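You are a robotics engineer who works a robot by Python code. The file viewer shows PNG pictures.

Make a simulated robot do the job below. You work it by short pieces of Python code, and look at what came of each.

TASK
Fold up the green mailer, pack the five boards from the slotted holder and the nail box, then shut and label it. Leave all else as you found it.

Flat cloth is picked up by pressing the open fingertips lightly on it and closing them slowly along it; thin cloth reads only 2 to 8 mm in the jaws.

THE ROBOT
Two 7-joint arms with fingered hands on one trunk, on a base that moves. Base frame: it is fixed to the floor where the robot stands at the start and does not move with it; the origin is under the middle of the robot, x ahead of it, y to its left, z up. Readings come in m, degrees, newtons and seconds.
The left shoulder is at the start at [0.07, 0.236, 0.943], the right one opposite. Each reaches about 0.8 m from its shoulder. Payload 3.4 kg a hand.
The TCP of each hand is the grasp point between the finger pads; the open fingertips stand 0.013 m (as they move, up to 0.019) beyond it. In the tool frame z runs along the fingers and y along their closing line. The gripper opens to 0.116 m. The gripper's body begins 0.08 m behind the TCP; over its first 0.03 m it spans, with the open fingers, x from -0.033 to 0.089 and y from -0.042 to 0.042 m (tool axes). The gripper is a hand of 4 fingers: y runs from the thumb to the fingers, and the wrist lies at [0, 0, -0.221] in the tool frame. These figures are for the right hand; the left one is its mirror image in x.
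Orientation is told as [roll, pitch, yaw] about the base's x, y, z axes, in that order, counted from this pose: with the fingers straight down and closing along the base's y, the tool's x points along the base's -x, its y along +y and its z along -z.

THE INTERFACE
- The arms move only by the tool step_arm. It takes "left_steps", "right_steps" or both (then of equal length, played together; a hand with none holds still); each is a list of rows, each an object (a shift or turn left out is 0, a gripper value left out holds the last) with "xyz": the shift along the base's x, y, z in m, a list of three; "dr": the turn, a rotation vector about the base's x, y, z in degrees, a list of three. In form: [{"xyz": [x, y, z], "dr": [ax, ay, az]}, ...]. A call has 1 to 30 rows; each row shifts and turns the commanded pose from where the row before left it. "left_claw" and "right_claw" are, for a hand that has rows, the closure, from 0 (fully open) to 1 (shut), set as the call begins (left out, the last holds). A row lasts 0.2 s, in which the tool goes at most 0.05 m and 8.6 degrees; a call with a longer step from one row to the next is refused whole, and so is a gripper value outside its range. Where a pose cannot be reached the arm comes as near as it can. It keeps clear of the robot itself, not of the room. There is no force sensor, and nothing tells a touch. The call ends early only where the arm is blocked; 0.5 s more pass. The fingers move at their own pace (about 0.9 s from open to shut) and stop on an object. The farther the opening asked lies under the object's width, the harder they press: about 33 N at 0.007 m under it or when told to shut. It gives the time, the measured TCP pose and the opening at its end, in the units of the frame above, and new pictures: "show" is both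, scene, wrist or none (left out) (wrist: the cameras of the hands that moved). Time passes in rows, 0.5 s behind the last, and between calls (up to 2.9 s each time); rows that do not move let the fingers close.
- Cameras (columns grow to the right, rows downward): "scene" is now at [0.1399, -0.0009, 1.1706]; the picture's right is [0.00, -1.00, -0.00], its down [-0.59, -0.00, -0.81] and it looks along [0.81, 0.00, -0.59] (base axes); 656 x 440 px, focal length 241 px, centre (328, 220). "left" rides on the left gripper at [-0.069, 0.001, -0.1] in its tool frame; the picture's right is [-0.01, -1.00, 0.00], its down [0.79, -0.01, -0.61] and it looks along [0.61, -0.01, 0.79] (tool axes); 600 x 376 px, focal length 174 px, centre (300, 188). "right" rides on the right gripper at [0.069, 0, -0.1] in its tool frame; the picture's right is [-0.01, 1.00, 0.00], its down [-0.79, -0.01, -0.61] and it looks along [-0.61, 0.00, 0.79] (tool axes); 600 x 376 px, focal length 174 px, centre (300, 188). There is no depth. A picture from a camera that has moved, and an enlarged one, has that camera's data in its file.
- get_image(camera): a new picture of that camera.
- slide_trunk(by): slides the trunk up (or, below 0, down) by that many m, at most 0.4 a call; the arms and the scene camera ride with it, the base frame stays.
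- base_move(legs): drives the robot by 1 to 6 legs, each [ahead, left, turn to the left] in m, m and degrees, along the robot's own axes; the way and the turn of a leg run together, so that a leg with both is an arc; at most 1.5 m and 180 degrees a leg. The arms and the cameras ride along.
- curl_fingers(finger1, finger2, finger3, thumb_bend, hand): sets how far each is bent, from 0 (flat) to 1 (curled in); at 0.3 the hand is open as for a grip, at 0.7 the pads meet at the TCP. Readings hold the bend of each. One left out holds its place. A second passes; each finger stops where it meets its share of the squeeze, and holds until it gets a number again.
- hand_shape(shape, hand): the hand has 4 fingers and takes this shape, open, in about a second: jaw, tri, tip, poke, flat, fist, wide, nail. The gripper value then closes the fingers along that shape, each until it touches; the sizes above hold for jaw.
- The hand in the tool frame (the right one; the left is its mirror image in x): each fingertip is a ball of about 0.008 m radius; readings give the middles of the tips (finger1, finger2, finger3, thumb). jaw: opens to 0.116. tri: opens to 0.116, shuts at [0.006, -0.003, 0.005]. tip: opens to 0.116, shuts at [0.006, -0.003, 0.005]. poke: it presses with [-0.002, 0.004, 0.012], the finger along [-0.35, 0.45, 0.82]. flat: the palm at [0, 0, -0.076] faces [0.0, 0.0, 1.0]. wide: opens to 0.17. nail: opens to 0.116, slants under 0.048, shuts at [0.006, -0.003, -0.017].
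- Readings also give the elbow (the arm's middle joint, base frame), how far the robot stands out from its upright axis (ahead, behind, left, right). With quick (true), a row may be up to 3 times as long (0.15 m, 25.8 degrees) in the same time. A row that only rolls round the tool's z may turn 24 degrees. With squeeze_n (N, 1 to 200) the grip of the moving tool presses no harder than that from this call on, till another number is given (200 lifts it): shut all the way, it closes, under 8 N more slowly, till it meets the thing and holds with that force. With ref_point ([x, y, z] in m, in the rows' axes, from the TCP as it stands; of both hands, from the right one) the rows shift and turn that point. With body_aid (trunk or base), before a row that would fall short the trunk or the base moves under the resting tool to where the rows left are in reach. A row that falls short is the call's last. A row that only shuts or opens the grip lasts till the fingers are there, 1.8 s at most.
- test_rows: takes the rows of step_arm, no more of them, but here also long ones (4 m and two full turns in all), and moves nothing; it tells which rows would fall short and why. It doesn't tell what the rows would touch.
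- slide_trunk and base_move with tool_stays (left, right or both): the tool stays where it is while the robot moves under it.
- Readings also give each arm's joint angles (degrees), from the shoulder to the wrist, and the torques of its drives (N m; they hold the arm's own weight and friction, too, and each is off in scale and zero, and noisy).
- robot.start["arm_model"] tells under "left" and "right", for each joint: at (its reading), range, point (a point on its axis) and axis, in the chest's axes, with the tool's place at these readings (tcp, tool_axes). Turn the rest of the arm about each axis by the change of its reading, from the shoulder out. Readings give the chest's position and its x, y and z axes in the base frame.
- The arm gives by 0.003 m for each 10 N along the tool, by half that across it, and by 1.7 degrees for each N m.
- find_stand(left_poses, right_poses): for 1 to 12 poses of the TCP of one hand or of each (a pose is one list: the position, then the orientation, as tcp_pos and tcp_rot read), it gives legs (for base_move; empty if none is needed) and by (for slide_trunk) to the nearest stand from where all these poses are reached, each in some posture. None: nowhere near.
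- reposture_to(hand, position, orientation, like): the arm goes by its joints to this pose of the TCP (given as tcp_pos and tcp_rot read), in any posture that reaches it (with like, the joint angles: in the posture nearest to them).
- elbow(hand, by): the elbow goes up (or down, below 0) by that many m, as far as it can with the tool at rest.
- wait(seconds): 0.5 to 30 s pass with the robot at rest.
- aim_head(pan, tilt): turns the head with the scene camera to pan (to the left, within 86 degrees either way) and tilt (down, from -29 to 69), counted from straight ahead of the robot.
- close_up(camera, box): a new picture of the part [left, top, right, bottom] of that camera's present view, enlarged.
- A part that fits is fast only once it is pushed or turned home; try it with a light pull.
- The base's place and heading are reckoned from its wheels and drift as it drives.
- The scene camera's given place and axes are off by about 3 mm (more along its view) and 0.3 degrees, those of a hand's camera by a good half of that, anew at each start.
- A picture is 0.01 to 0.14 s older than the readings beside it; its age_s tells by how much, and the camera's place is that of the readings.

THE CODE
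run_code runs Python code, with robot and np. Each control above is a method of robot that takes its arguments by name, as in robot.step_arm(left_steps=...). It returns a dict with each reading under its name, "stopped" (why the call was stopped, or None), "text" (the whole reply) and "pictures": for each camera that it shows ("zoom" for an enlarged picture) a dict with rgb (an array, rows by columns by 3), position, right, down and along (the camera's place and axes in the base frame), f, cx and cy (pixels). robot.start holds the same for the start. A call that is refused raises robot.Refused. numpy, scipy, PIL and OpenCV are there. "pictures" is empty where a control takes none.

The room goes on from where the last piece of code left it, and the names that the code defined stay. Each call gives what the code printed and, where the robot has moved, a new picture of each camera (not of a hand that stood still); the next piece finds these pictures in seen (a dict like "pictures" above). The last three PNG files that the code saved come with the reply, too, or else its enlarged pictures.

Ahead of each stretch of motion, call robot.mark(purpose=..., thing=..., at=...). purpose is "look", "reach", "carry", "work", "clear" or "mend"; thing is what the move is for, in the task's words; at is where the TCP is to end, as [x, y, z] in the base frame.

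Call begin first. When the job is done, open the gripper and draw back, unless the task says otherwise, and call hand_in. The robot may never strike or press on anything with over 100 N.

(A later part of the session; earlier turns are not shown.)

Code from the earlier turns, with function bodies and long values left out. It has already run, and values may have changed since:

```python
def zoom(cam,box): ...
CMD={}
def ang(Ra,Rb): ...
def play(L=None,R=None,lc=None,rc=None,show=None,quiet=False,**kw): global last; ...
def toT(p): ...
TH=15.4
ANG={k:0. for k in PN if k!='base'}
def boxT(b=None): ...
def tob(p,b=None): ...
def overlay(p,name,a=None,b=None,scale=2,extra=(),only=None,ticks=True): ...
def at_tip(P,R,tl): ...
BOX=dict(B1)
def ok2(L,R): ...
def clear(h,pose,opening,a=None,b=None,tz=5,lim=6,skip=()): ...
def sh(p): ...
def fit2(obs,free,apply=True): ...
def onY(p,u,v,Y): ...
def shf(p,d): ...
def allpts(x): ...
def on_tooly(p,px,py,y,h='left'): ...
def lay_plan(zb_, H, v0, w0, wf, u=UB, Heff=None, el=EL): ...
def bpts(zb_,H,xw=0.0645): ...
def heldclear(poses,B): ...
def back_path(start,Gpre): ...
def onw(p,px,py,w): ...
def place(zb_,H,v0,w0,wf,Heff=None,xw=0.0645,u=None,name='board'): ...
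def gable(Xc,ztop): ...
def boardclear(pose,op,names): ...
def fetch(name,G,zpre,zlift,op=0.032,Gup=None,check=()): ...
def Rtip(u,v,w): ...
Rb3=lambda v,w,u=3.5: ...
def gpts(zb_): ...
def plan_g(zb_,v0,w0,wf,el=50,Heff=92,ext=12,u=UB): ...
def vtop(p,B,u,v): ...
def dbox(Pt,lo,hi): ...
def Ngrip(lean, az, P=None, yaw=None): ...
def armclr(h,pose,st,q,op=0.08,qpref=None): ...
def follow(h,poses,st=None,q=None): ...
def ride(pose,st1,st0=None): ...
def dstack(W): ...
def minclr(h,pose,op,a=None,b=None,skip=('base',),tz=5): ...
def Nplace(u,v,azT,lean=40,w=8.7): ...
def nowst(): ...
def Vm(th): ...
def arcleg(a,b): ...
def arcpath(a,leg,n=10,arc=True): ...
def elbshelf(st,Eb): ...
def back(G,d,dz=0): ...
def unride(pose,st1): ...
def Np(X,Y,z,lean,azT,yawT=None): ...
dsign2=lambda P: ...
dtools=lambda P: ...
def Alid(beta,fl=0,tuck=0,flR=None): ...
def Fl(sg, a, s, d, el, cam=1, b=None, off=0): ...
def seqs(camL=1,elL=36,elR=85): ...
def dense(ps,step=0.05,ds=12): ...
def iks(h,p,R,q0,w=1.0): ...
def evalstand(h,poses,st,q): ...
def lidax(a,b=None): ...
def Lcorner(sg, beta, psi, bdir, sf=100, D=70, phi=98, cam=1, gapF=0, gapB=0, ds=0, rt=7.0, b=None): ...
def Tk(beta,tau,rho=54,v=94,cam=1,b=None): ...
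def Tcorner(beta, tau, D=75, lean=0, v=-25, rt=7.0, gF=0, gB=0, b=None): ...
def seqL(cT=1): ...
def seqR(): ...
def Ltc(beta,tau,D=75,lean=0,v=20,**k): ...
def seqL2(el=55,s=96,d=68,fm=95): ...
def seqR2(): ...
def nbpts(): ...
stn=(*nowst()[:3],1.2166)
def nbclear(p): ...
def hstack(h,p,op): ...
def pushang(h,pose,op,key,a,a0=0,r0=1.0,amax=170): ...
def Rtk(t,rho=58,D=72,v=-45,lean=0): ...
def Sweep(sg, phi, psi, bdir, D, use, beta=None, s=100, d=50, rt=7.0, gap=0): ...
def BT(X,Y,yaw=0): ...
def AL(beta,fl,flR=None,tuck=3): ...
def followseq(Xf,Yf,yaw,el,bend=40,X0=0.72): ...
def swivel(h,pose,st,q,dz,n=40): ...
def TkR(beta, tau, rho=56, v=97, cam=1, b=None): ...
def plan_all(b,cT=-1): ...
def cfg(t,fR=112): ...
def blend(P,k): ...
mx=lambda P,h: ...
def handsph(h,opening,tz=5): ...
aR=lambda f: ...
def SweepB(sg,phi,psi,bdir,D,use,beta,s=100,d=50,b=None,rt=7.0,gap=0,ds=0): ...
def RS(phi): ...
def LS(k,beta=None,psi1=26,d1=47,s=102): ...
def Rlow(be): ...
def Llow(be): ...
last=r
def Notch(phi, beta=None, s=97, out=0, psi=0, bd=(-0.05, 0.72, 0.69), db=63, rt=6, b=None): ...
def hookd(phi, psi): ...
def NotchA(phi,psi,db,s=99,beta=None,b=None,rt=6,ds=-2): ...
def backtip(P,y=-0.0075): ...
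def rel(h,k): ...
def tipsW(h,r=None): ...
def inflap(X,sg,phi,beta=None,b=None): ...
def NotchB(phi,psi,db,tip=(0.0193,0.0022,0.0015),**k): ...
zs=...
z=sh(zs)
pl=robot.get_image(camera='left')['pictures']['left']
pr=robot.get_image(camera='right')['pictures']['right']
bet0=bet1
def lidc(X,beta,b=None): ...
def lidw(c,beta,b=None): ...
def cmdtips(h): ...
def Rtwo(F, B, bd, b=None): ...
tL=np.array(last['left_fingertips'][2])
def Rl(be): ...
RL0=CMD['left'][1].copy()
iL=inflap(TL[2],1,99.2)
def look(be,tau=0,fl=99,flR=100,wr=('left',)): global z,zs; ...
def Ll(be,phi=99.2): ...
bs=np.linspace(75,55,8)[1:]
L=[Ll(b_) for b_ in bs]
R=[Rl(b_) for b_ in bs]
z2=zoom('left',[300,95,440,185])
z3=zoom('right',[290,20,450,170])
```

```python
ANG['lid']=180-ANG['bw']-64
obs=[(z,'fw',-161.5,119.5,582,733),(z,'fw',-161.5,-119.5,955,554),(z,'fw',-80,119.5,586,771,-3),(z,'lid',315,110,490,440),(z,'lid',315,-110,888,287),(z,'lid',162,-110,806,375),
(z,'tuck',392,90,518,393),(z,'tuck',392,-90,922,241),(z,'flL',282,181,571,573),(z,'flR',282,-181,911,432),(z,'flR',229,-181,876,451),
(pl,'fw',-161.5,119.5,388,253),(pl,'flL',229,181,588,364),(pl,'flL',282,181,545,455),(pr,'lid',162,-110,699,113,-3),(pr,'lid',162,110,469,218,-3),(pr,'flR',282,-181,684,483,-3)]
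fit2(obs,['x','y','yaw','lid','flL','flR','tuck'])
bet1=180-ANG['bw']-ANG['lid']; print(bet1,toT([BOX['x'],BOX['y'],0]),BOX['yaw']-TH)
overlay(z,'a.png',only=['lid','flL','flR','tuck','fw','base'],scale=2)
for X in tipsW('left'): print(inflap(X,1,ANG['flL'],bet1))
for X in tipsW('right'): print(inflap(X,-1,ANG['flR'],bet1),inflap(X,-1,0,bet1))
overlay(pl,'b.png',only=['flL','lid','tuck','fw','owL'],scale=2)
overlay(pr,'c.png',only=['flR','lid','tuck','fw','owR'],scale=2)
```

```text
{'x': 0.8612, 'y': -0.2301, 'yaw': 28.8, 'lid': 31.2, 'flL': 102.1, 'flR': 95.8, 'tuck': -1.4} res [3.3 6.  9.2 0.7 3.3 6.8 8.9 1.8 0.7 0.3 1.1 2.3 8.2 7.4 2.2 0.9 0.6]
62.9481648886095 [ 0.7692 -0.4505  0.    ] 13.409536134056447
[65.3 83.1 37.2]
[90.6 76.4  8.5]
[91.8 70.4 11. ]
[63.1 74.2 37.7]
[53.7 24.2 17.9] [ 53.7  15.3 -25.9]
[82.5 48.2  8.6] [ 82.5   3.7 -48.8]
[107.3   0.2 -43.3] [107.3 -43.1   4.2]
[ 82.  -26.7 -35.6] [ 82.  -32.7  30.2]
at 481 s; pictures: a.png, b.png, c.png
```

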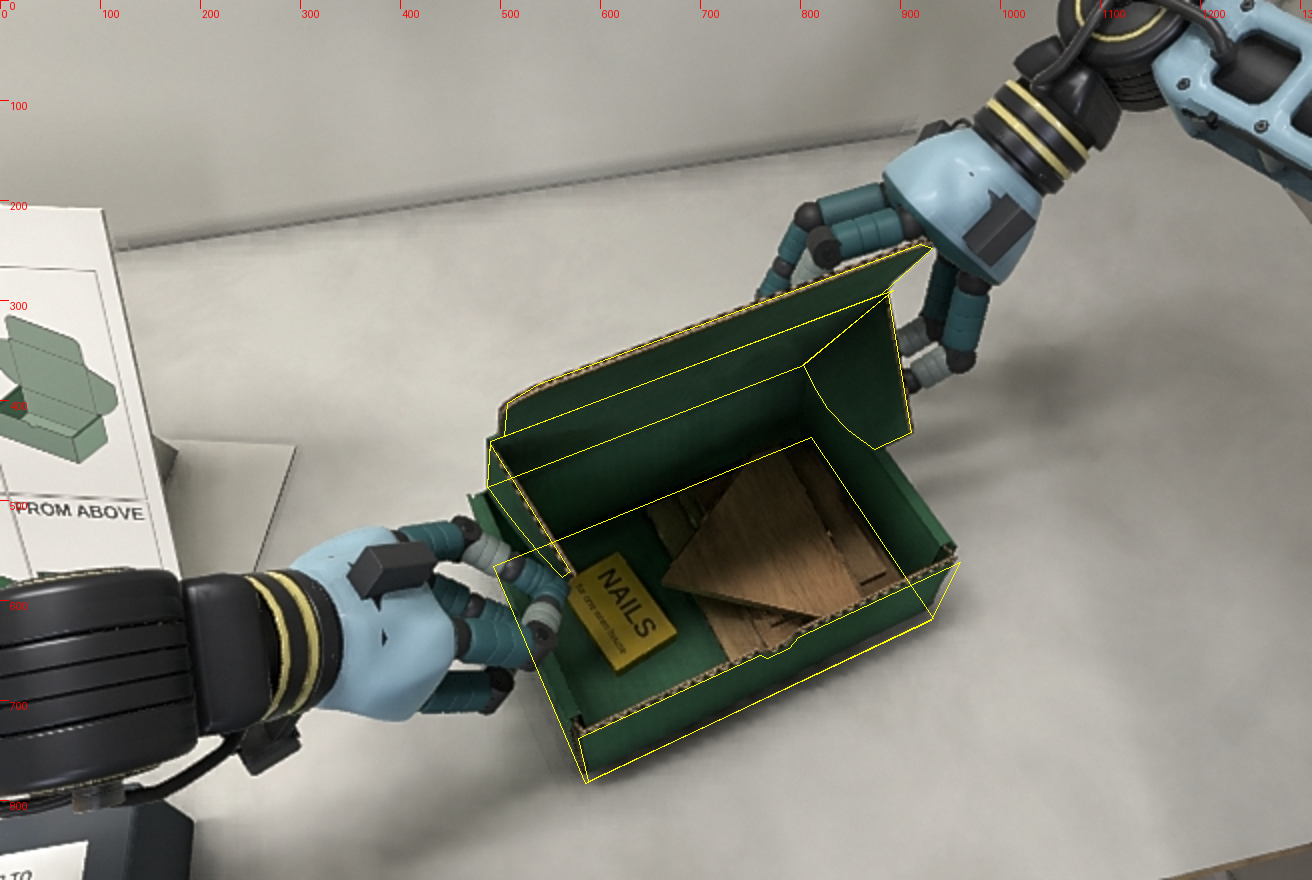

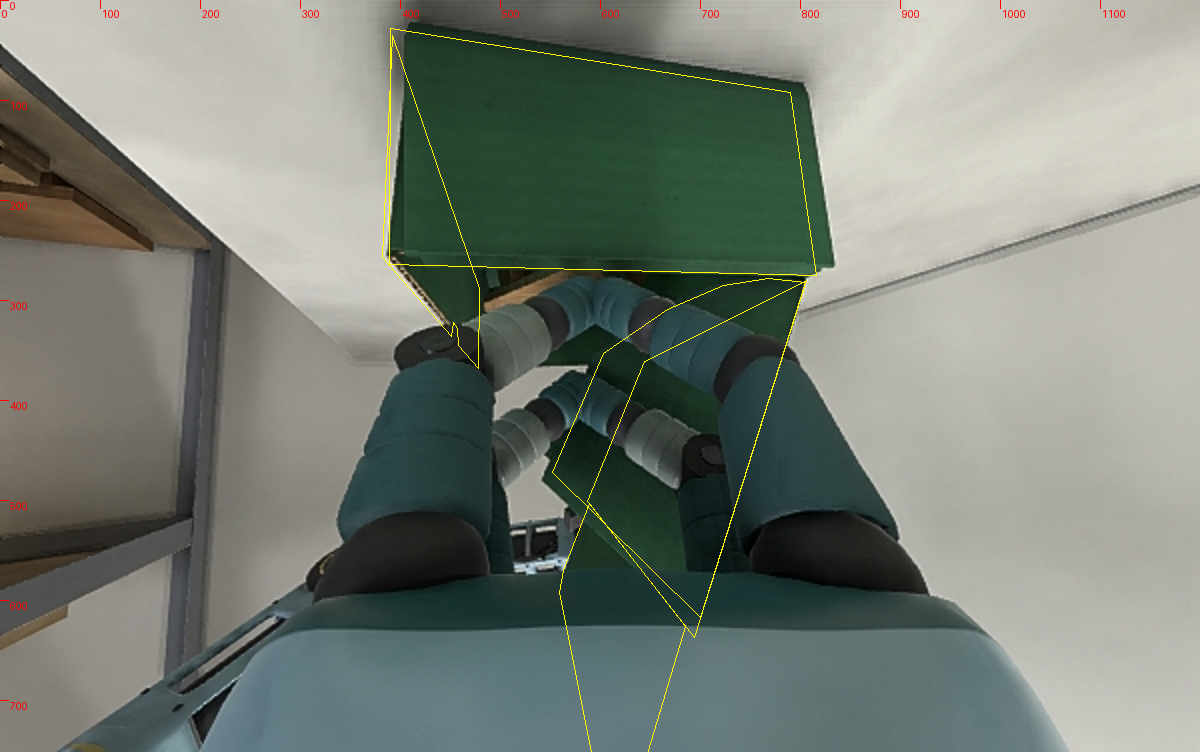

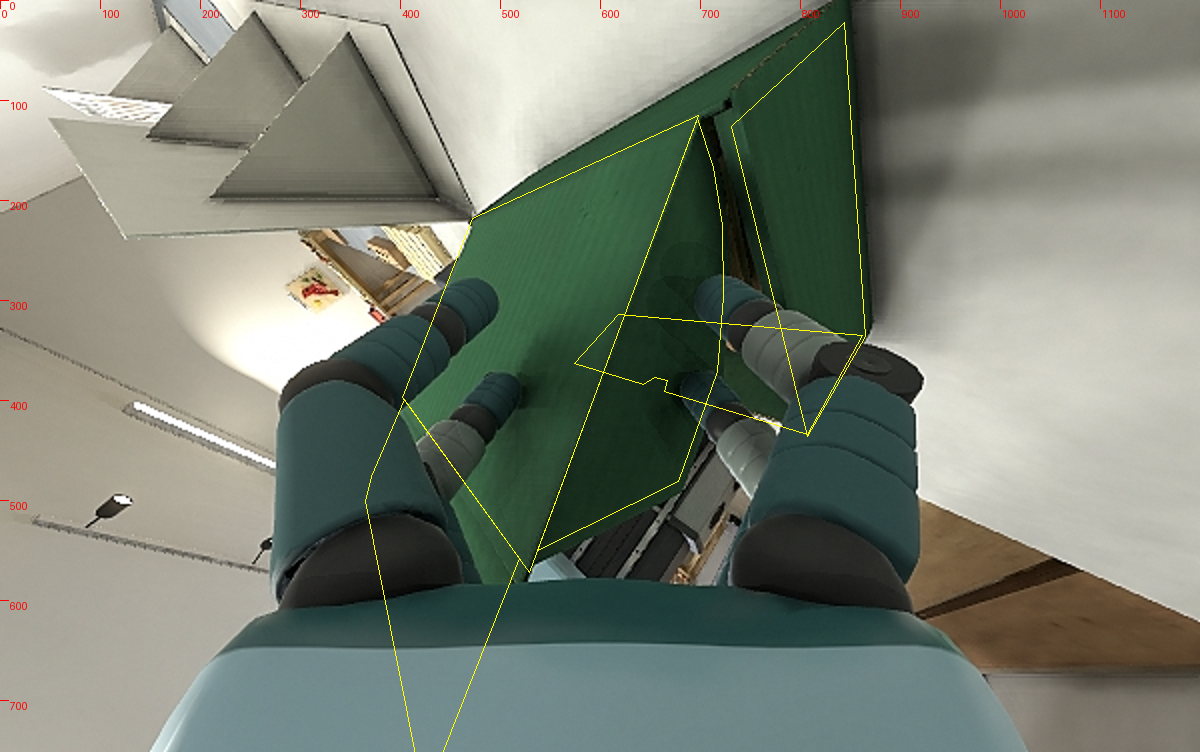

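```python
obs=[(z,'fw',-161.5,119.5,582,733),(z,'fw',-161.5,-119.5,955,554),(z,'fw',-80,119.5,586,771,-3),(z,'lid',315,110,490,440),(z,'lid',315,-110,888,287),(z,'lid',162,-110,806,372),
(z,'tuck',392,90,525,392),(z,'tuck',392,-90,922,241),(z,'flL',282,181,571,573),(z,'flR',282,-181,911,432),(z,'flR',229,-181,876,451),
(pl,'fw',-161.5,119.5,388,253),(pl,'base',-80,121.5,408,21,-3),(pl,'base',80,121.5,804,84,-3),(pl,'flL',282,181,545,458,-3),(pr,'lid',162,-110,699,113,-3),(pr,'lid',162,110,469,218,-3),(pr,'flR',282,-181,684,483,-3)]
fit2(obs,['x','y','yaw','lid','flL','flR','tuck','bw','fw'])
bet1=180-ANG['bw']-ANG['lid']; print(bet1,toT([BOX['x'],BOX['y'],0]),BOX['yaw']-TH, tob(lidax(ANG)[1]))
overlay(z,'a.png',only=['lid','flL','flR','tuck','fw','base'],scale=2)
for X in tipsW('left'): print(inflap(X,1,ANG['flL'],bet1),np.round(tob(X)))
for X in tipsW('right'): print(inflap(X,-1,ANG['flR'],bet1),inflap(X,-1,0,bet1),np.round(tob(X)))
overlay(pl,'b.png',only=['flL','lid','tuck','fw','owL'],scale=2)
overlay(pr,'c.png',only=['flR','lid','tuck','fw','owR'],scale=2)
```

```text
{'x': 0.8679, 'y': -0.2258, 'yaw': 29.2, 'lid': 23.8, 'flL': 102.1, 'flR': 95.9, 'tuck': -0.7, 'bw': 92.7, 'fw': 85.1} res [2.9 1.7 2.5 1.2 2.6 4.  6.  1.6 0.2 0.2 0.8 1.7 1.7 1.2 7.1 2.1 1.7 1.7]
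63.49108429306982 [ 0.7768 -0.4482  0.    ] 13.757038804159608 [76.2  0.  81.9]
[63.2 81.6 36.6] [-30. 129.  99.]
[88.7 75.3  8. ] [-31. 102. 128.]
[89.9 69.2 10.5] [-26. 106. 131.]
[61.1 72.6 37. ] [-22. 131. 101.]
[52.8 23.7 18.6] [ 52.8  16.  -25.5] [  30. -126.  118.]
[81.4 48.   9.2] [ 81.4   4.2 -48.7] [  -4. -114.  133.]
[106.6   0.  -42.7] [106.6 -42.4   4.4] [ 32. -68. 179.]
[ 81.6 -27.1 -34.8] [ 81.6 -31.8  30.5] [ 67. -78. 168.]
at 481 s; pictures: a.png, b.png, c.png
```

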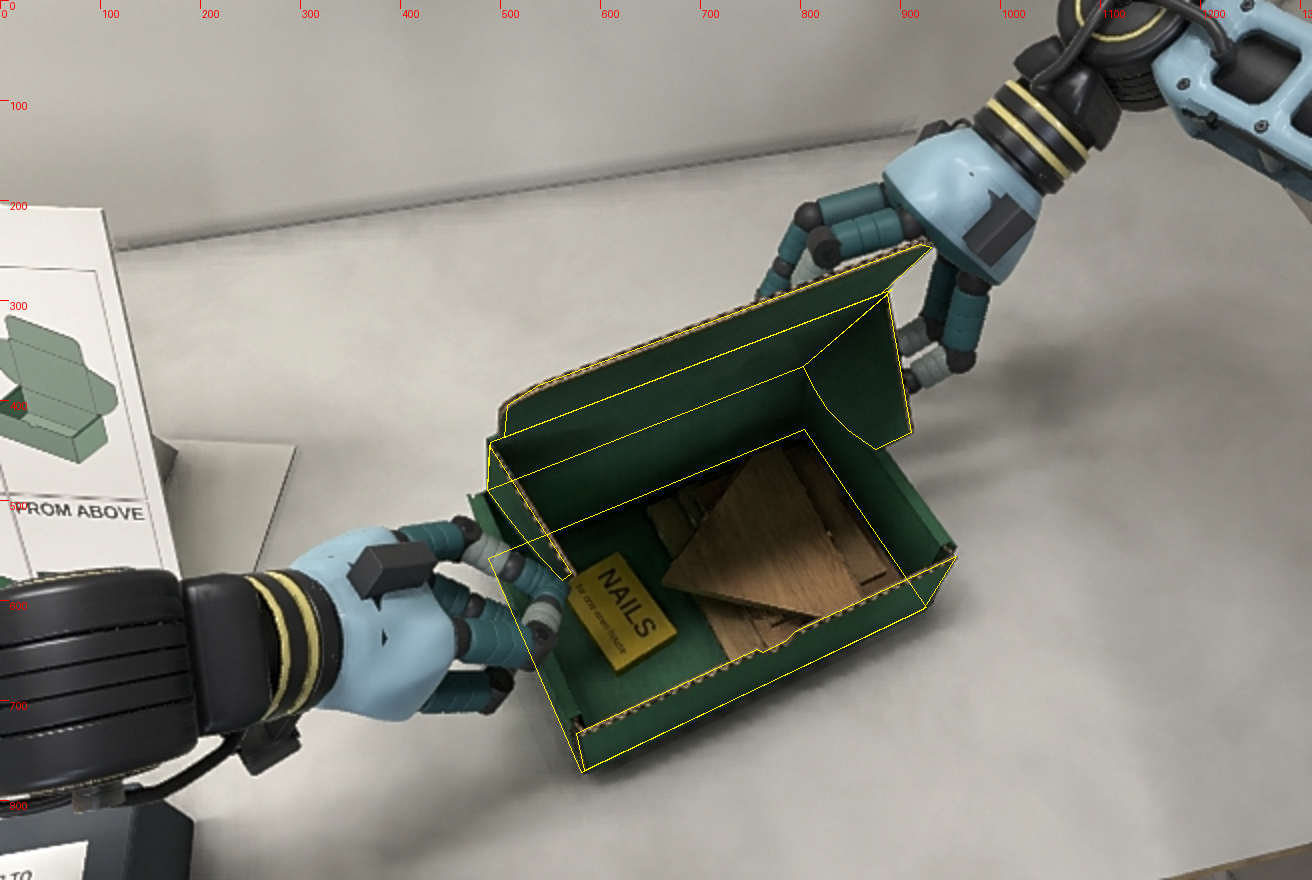

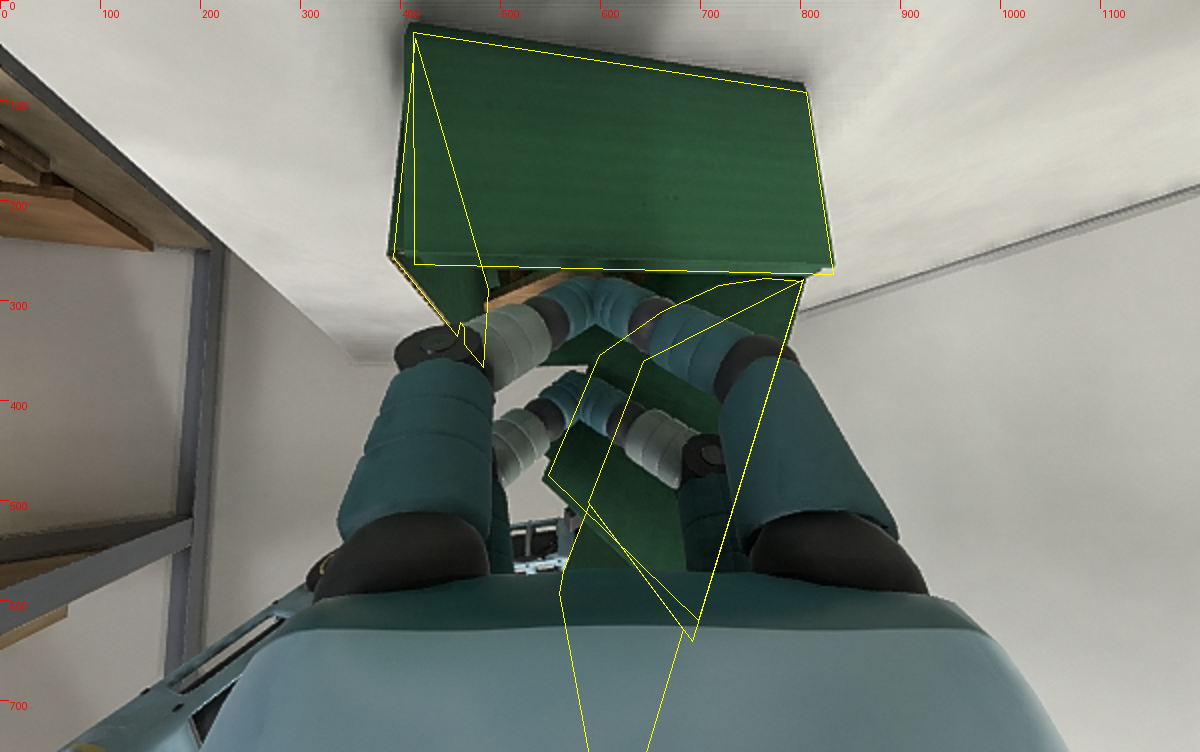

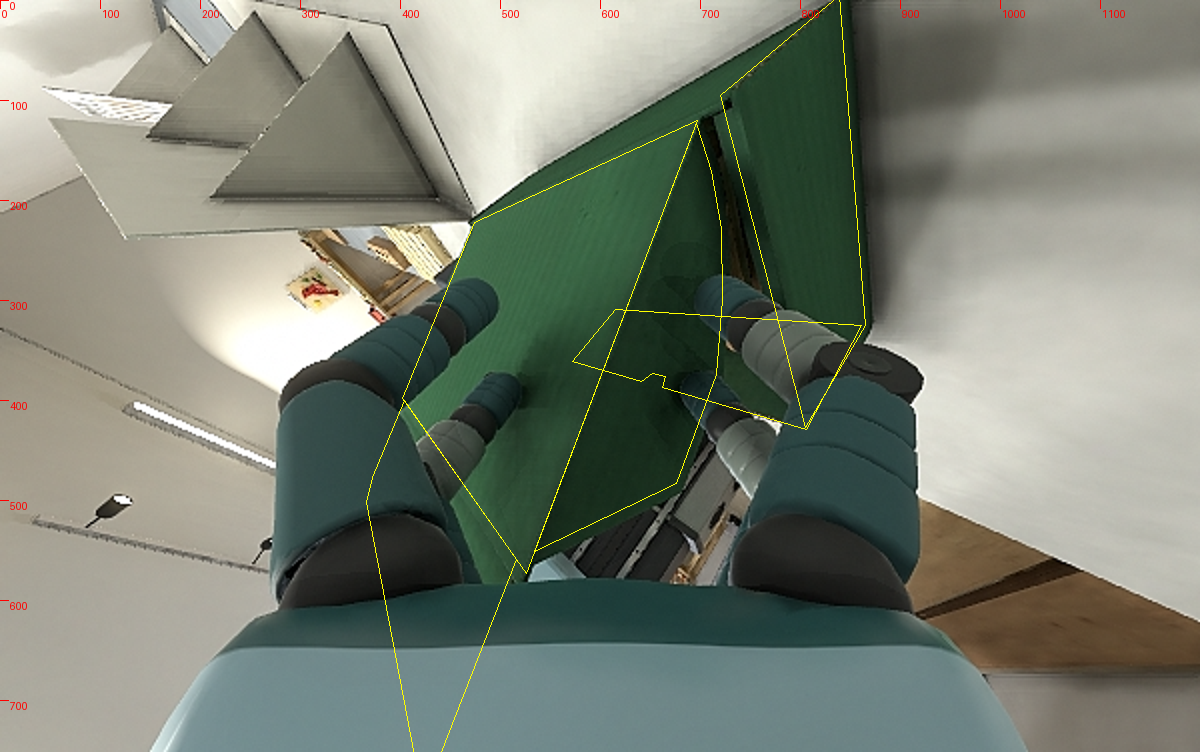

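```python
bet0=bet1
TR=cmdtips('right'); TL=cmdtips('left')
tF=np.array(last['right_fingertips'][1]); tB=np.array(last['right_fingertips'][2]); Dn=np.linalg.norm(tF-tB)
bd0=-(boxT()[0].T@CMD['right'][1])[:,2]; print(bd0)
F0=lidc(TR[1],bet0); B0=lidc(TR[2],bet0); iR=inflap(TR[1],-1,ANG['flR']); print(F0,B0,iR)
tL=np.array(last['left_fingertips'][2]); iL=inflap(TL[2],1,ANG['flL']); phL0=ANG['flL']; phR0=ANG['flR']; print(iL)
KB=[bet0,46,33]
def Rl(be):
    f=lambda v: np.interp(-be,[-k for k in KB],v)
    sF=f([F0[0],82,100]); nF=f([F0[2],44,38]); ph=np.radians(f([phR0,96.5,95])); off=iR[2]
    d=(nF+off*np.cos(ph))/np.sin(ph); vF=-(110+d*np.cos(ph)+off*np.sin(ph))
    sB=sF+f([B0[0]-F0[0],25,15]); nB=f([B0[2],-6,-6.5]); vB=vF+np.sqrt((Dn*1000)**2-(sB-sF)**2-(nF-nB)**2)
    k=f([0,0.6,1]); bd=bd0*(1-k)+np.array([0.0,-0.62,0.77])*k
    Rl.info=np.round([sF,vF,nF,sB,vB,nB],1)
    return Rtwo(lidw((sF,vF,nF),be),lidw((sB,vB,nB),be),bd)
def Ll(be):
    f=lambda v: np.interp(-be,[-bet0,-55,-46],v); s=f([iL[0],90,94]); d=f([iL[1],68.5,67.5]); n=iL[2]; ph=np.radians(f([phL0,98,96.5]))
    return at_tip(lidw((s,110+d*np.cos(ph)+n*np.sin(ph),d*np.sin(ph)-n*np.cos(ph)),be),RL0,tL)
bes=[bet0,58,52,46,40,33]
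fo=follow('right',[Rl(b_) for b_ in bes]); q=np.array(last['left_joint angles'])
for b_,f_ in zip(bes,fo):
    P=Rl(b_); a=Alid(b_,97,0,96); print(round(b_),Rl.info,np.round(P[0],3),f_[0],np.round(f_[1],2),round(f_[2],3),'|',clear('right',P,0.062,a))
for b_ in bes[:4]:
    P=Ll(b_); q,e,c,d,E,Wr=armclr('left',P,stn,q,0.0); print(round(b_),np.round(P[0],3),np.round(q),c,round(d,3),'|',clear('left',P,0.0,Alid(b_,97,0,96)))
print(CMD['right'][0],CMD['left'][0],ang(Rl(bet0)[1],CMD['right'][1]))
```

```text
[ 0.0188 -0.7246  0.6889]
[  80.2022 -113.0717   46.6818] [105.2538 -66.1606  -6.2363] [80.2 46.1  7.9]
[88.  69.3 10.9]
63 [  80.2 -113.1   46.7  105.3  -66.2   -6.2] [ 0.946 -0.295  0.957] [ 65.  47. -70.  76. -61.  83. -56.] [ 0.59 -0.78  1.14] 0.035 | lid:f3tip-3,f3mid+1 flR:f2tip-3,f2mid+2
58 [  80.8 -113.1   45.8  105.8  -65.1   -6.2] [ 0.939 -0.297  0.953] [ 63.  49. -69.  79. -61.  80. -60.] [ 0.58 -0.79  1.13] 0.035 | lid:f3tip-3,f3mid+1 flR:f1tip+5,f2tip-3,f2mid+2
52 [  81.4 -113.    44.9  106.4  -64.    -6.1] [ 0.933 -0.298  0.947] [ 61.  51. -68.  82. -61.  79. -65.] [ 0.57 -0.8   1.13] 0.035 | lid:f3tip-3,f3mid+1 flR:f1tip+3,f2tip-4,f2mid+2
46 [  82.  -112.9   44.   107.   -62.9   -6. ] [ 0.927 -0.3    0.941] [ 60.  52. -68.  83. -61.  77. -70.] [ 0.57 -0.8   1.13] 0.035 | lid:f3tip-3,f3mid+1 flR:f1tip+1,f2tip-4,f2mid+2
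40 [  90.3 -113.7   41.2  110.7  -59.3   -6.2] [ 0.919 -0.302  0.939] [ 60.  54. -69.  88. -65.  77. -70.] [ 0.56 -0.8   1.13] 0.035 | lid:f3tip-3,f3mid+2 flR:f1tip+0,f1mid+6,f2tip-3,f2mid+2
33 [ 100.  -114.6   38.   115.   -56.1   -6.5] [ 0.908 -0.305  0.934] [ 61.  55. -70.  93. -69.  76. -68.] [ 0.56 -0.81  1.14] 0.035 | lid:f3tip-3,f3mid+2 roR:f1tip+5 flR:f1tip+0,f1mid+5,f2tip-3,f2mid+2
63 [ 0.791 -0.131  0.919] [  72.   58. -105.  135. -147.   36.  124.] [0.138 0.455] 0.277 | owL:f1tip+5 roL:f1tip+4 flL:f2tip-6,f2mid-3,f3tip-8,f3mid-5
58 [ 0.786 -0.13   0.91 ] [  70.   59. -105.  135. -150.   35.  125.] [0.138 0.455] 0.277 | feL:f1tip+5 owL:f1tip+0,f1mid+5,thtip+3 roL:f1tip+2,f1mid+6,thtip+5 flL:f2tip-6,f2mid-2,f3tip-5,f3mid-1
52 [ 0.781 -0.13   0.901] [  68.   59. -105.  134. -153.   35.  126.] [0.138 0.455] 0.279 | feL:f1tip+3 owL:f1tip+1,f1mid+4,thtip+5 roL:f1tip+6 flL:f2tip-4,f2mid-1,f3tip-3,f3mid+1
46 [ 0.777 -0.131  0.891] [  66.   59. -106.  134. -156.   34.  127.] [0.138 0.455] 0.281 | feL:f1tip+5 owL:f1tip+3,f1mid+6,thtip+6 roL:f2tip+3,f2mid+5,f3tip+3 iwL:f2tip+5,f3tip+6 flL:f2tip-3,f2mid+0,f3tip-2,f3mid+3
[ 0.9456 -0.2946  0.9568] [ 0.791  -0.1312  0.9186] 1.4411251988880327
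at 481 s; pictures: none, as the robot has not moved
```

```python
def Rl(be,bde=(-0.12,-0.60,0.79)):
    f=lambda v: np.interp(-be,[-k for k in KB],v)
    sF=f([F0[0],82,100]); nF=f([F0[2],44,38]); ph=np.radians(f([phR0,96.5,95])); off=iR[2]
    d=(nF+off*np.cos(ph))/np.sin(ph); vF=-(110+d*np.cos(ph)+off*np.sin(ph))
    sB=sF+f([B0[0]-F0[0],23,13]); nB=f([B0[2],-6,-6.5]); vB=vF+np.sqrt((Dn*1000)**2-(sB-sF)**2-(nF-nB)**2)
    k=f([0,0.8,1]); bd=bd0*(1-k)+np.array(bde)*k
    Rl.info=np.round([sF,vF,nF,sB,vB,nB],1)
    return Rtwo(lidw((sF,vF,nF),be),lidw((sB,vB,nB),be),bd)
def Ll(be):
    f=lambda v: np.interp(-be,[-bet0,-58,-46],v); s=f([iL[0],89.5,94]); d=f([iL[1],68.5,67.5]); n=iL[2]; ph=np.radians(f([phL0,97,95.5]))
    return at_tip(lidw((s,110+d*np.cos(ph)+n*np.sin(ph),d*np.sin(ph)-n*np.cos(ph)),be),RL0,tL)
for b_ in bes: print(round(b_),clear('right',Rl(b_),0.062,Alid(b_,97,0,96)))
for b_ in bes[1:4]: print(round(b_),clear('left',Ll(b_),0.0,Alid(b_,96,0,96)))
bs=np.linspace(bet0,47,7)[1:]
L=[Ll(b_) for b_ in bs]; R=[Rl(b_) for b_ in bs]
if ok2(L,R) and mx(R,'right')<8:
    robot.mark(purpose='work',thing='mailer lid',at=list(map(float,R[-1][0])))
    play(L=L,R=R); look(48,fl=96,flR=96,wr=('left','right'))
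```

```text
63 lid:f3tip-3,f3mid+1 flR:f2tip-3,f2mid+2
58 lid:f3tip-3,f3mid+1 flR:f1tip+6,f2tip-3,f2mid+2
52 lid:f3tip-3,f3mid+1 flR:f1tip+5,f2tip-4,f2mid+2
46 lid:f3tip-3,f3mid+1 flR:f1tip+4,f2tip-4,f2mid+2
40 lid:f3tip-3,f3mid+1 flR:f1tip+4,f2tip-3,f2mid+2
33 lid:f3tip-3,f3mid+2 flR:f1tip+3,f2tip-3,f2mid+2
58 owL:f1tip+3 roL:f1tip+5 flL:f2tip-5,f2mid-1,f3tip-3,f3mid+1
52 feL:f1tip+5 owL:f1tip+3,f1mid+6 flL:f2tip-4,f2mid-1,f3tip-2,f3mid+2
46 feL:f1tip+6 owL:f1tip+4 roL:f2tip+2,f2mid+5,f3tip+3 iwL:f2tip+5,f3tip+6 flL:f2tip-3,f2mid+0,f3tip-1,f3mid+3
t 482.7 stopped None
left [ 0.7772 -0.1314  0.8949] [-5.8, 45.7, 126.3] err mm [ 0.5 -1.5  1.9] deg 0.3 open 0.0001 elb [0.5332, 0.2409, 1.1433] q [66.9, 60.2, -105.1, 135.0, -153.6, 34.5, 125.4]
right [ 0.9274 -0.3023  0.9427] [-43.6, -7.0, -167.0] err mm [-1.3 -1.8 -0.2] deg 0.4 open 0.0621 elb [0.746, -0.6433, 1.1356] q [58.8, 56.5, -67.8, 91.5, -64.7, 69.9, -64.3]
chest [0.4304, -0.2532, 1.2126]
at 483 s; pictures: scene, right, left, a.png, b.png, c.png
```

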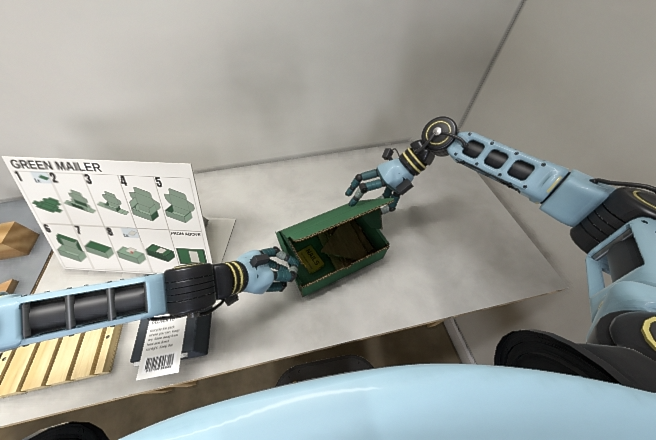

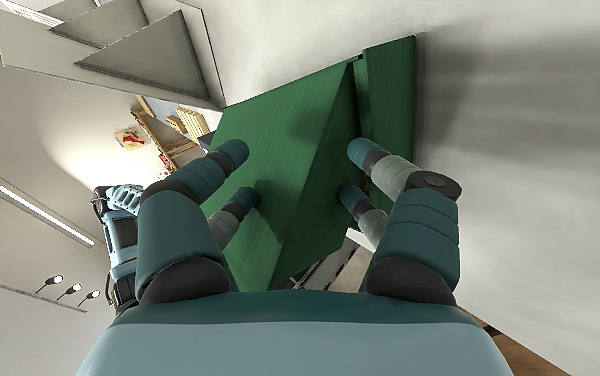

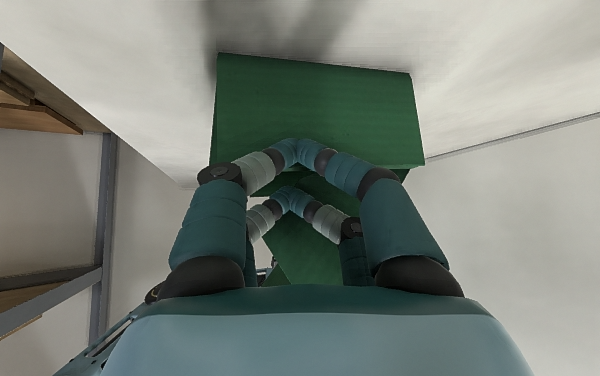

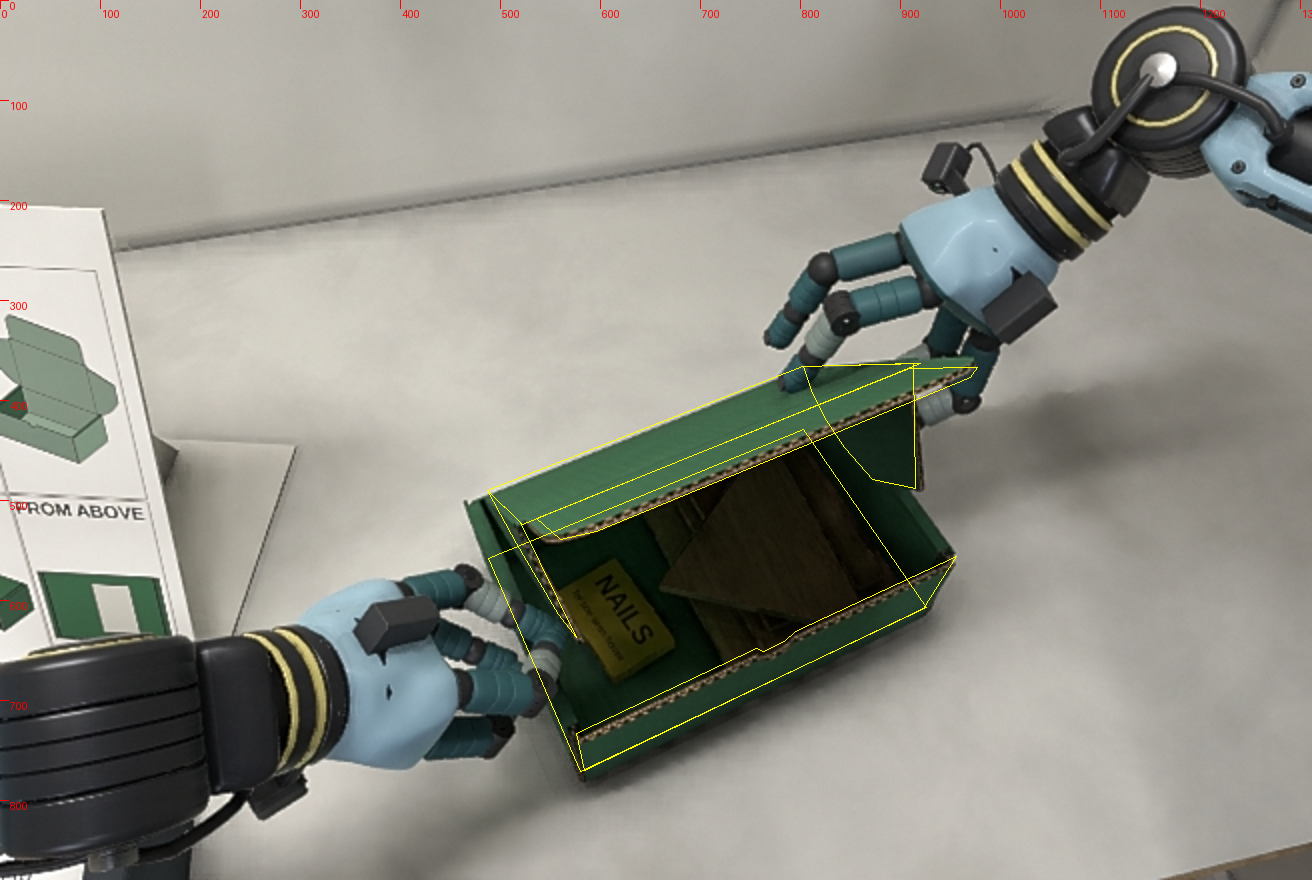

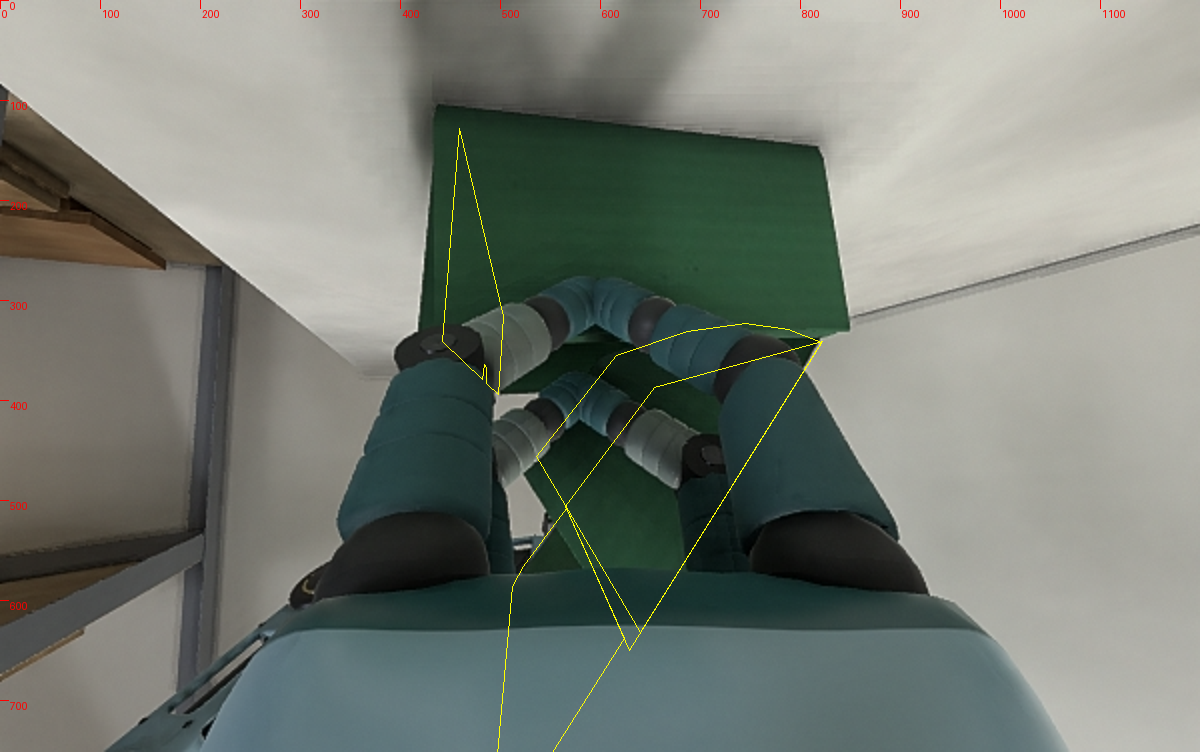

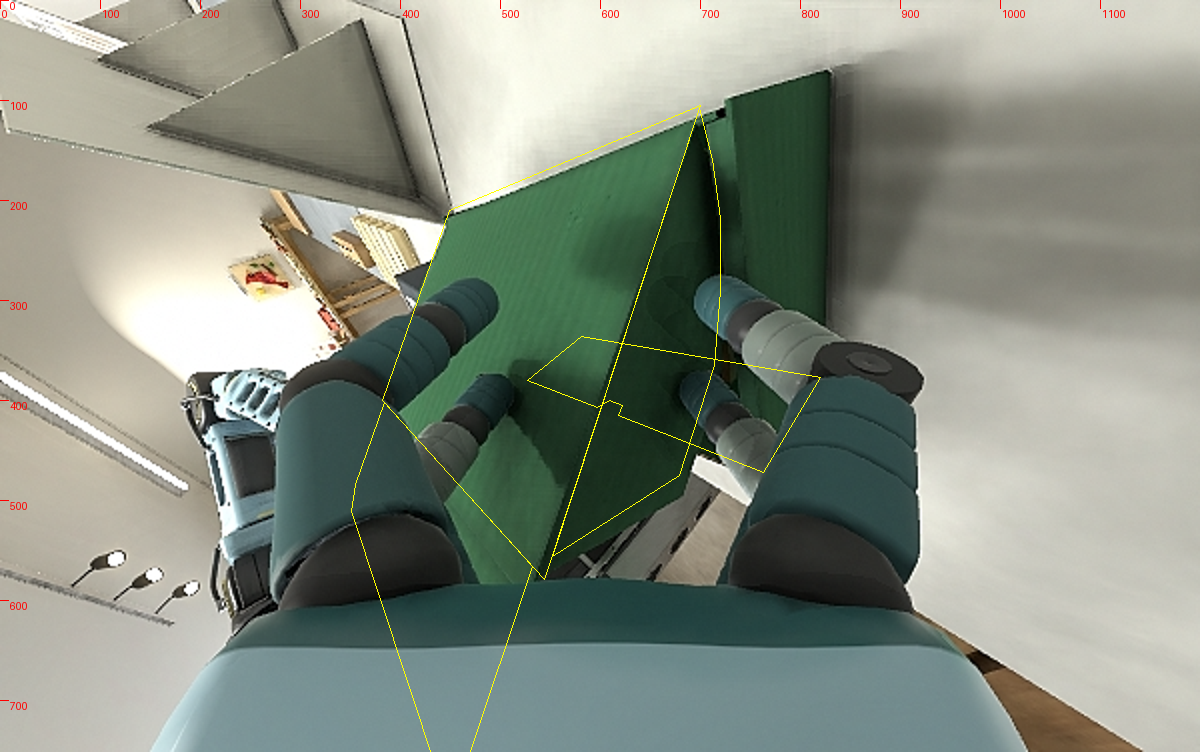

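```python
ANG['lid']=180-ANG['bw']-49
obs=[(z,'fw',-161.5,119.5,579,740),(z,'fw',-161.5,-119.5,954,560),(z,'fw',-80,119.5,584,779,-3),(z,'lid',315,110,521,526),(z,'lid',162,110,484,497,-3),
(z,'tuck',392,90,560,541),(z,'tuck',392,-90,968,371),(z,'flL',282,181,582,641),(z,'flR',282,-181,921,490),
(pl,'base',-80,121.5,437,104,-3),(pl,'base',80,121.5,820,147,-3),(pl,'flL',282,181,522,470,-3),(pr,'lid',162,-110,700,116,-3),(pr,'lid',162,110,448,214,-3),(pr,'flR',282,-181,684,494,-3)]
fit2(obs,['x','y','yaw','lid','flL','flR','tuck','bw','fw'])
bet1=180-ANG['bw']-ANG['lid']; print(bet1,toT([BOX['x'],BOX['y'],0]),BOX['yaw']-TH, tob(lidax(ANG)[1]))
for X in tipsW('left'): print(inflap(X,1,ANG['flL'],bet1),np.round(tob(X)))
for X in tipsW('right'): print(inflap(X,-1,ANG['flR'],bet1),inflap(X,-1,0,bet1),np.round(tob(X)))
z1=zoom('scene',[255,215,335,295]); overlay(sh(z1),'a.png',only=[],scale=2)
z2=zoom('scene',[340,185,410,255]); overlay(sh(z2),'b.png',only=[],scale=2)
z3=zoom('left',[250,130,440,230]); overlay(z3,'c.png',only=[],scale=2)
```

```text
{'x': 0.8632, 'y': -0.2254, 'yaw': 29.4, 'lid': 35.9, 'flL': 98.9, 'flR': 93.6, 'tuck': 0.6, 'bw': 94.1, 'fw': 86.1} res [ 2.3  0.6  2.7  1.2  0.9 13.1  1.   0.5  0.8  2.5  1.7  0.8  3.   2.4
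  1.3]
49.93993258034416 [ 0.7723 -0.4466  0.    ] 14.009727593262992 [74.1  0.  81.8]
[65.6 85.8 36.7] [-37. 133.  74.]
[87.6 72.4  7.6] [-38. 106. 102.]
[87.  66.6 11.2] [-34. 111. 105.]
[61.5 77.6 37.7] [-29. 135.  76.]
[49.8 20.7 18.8] [ 49.8  17.4 -21.9] [  25. -127.  106.]
[78.1 45.3  9.5] [ 78.1   6.6 -45.8] [ -11. -117.  112.]
[104.7  -3.6 -46.9] [104.7 -46.6   6.6] [ 12. -63. 166.]
[ 77.1 -28.2 -37.1] [ 77.1 -35.2  30.5] [ 48. -75. 160.]
at 483 s; pictures: a.png, b.png, c.png
```

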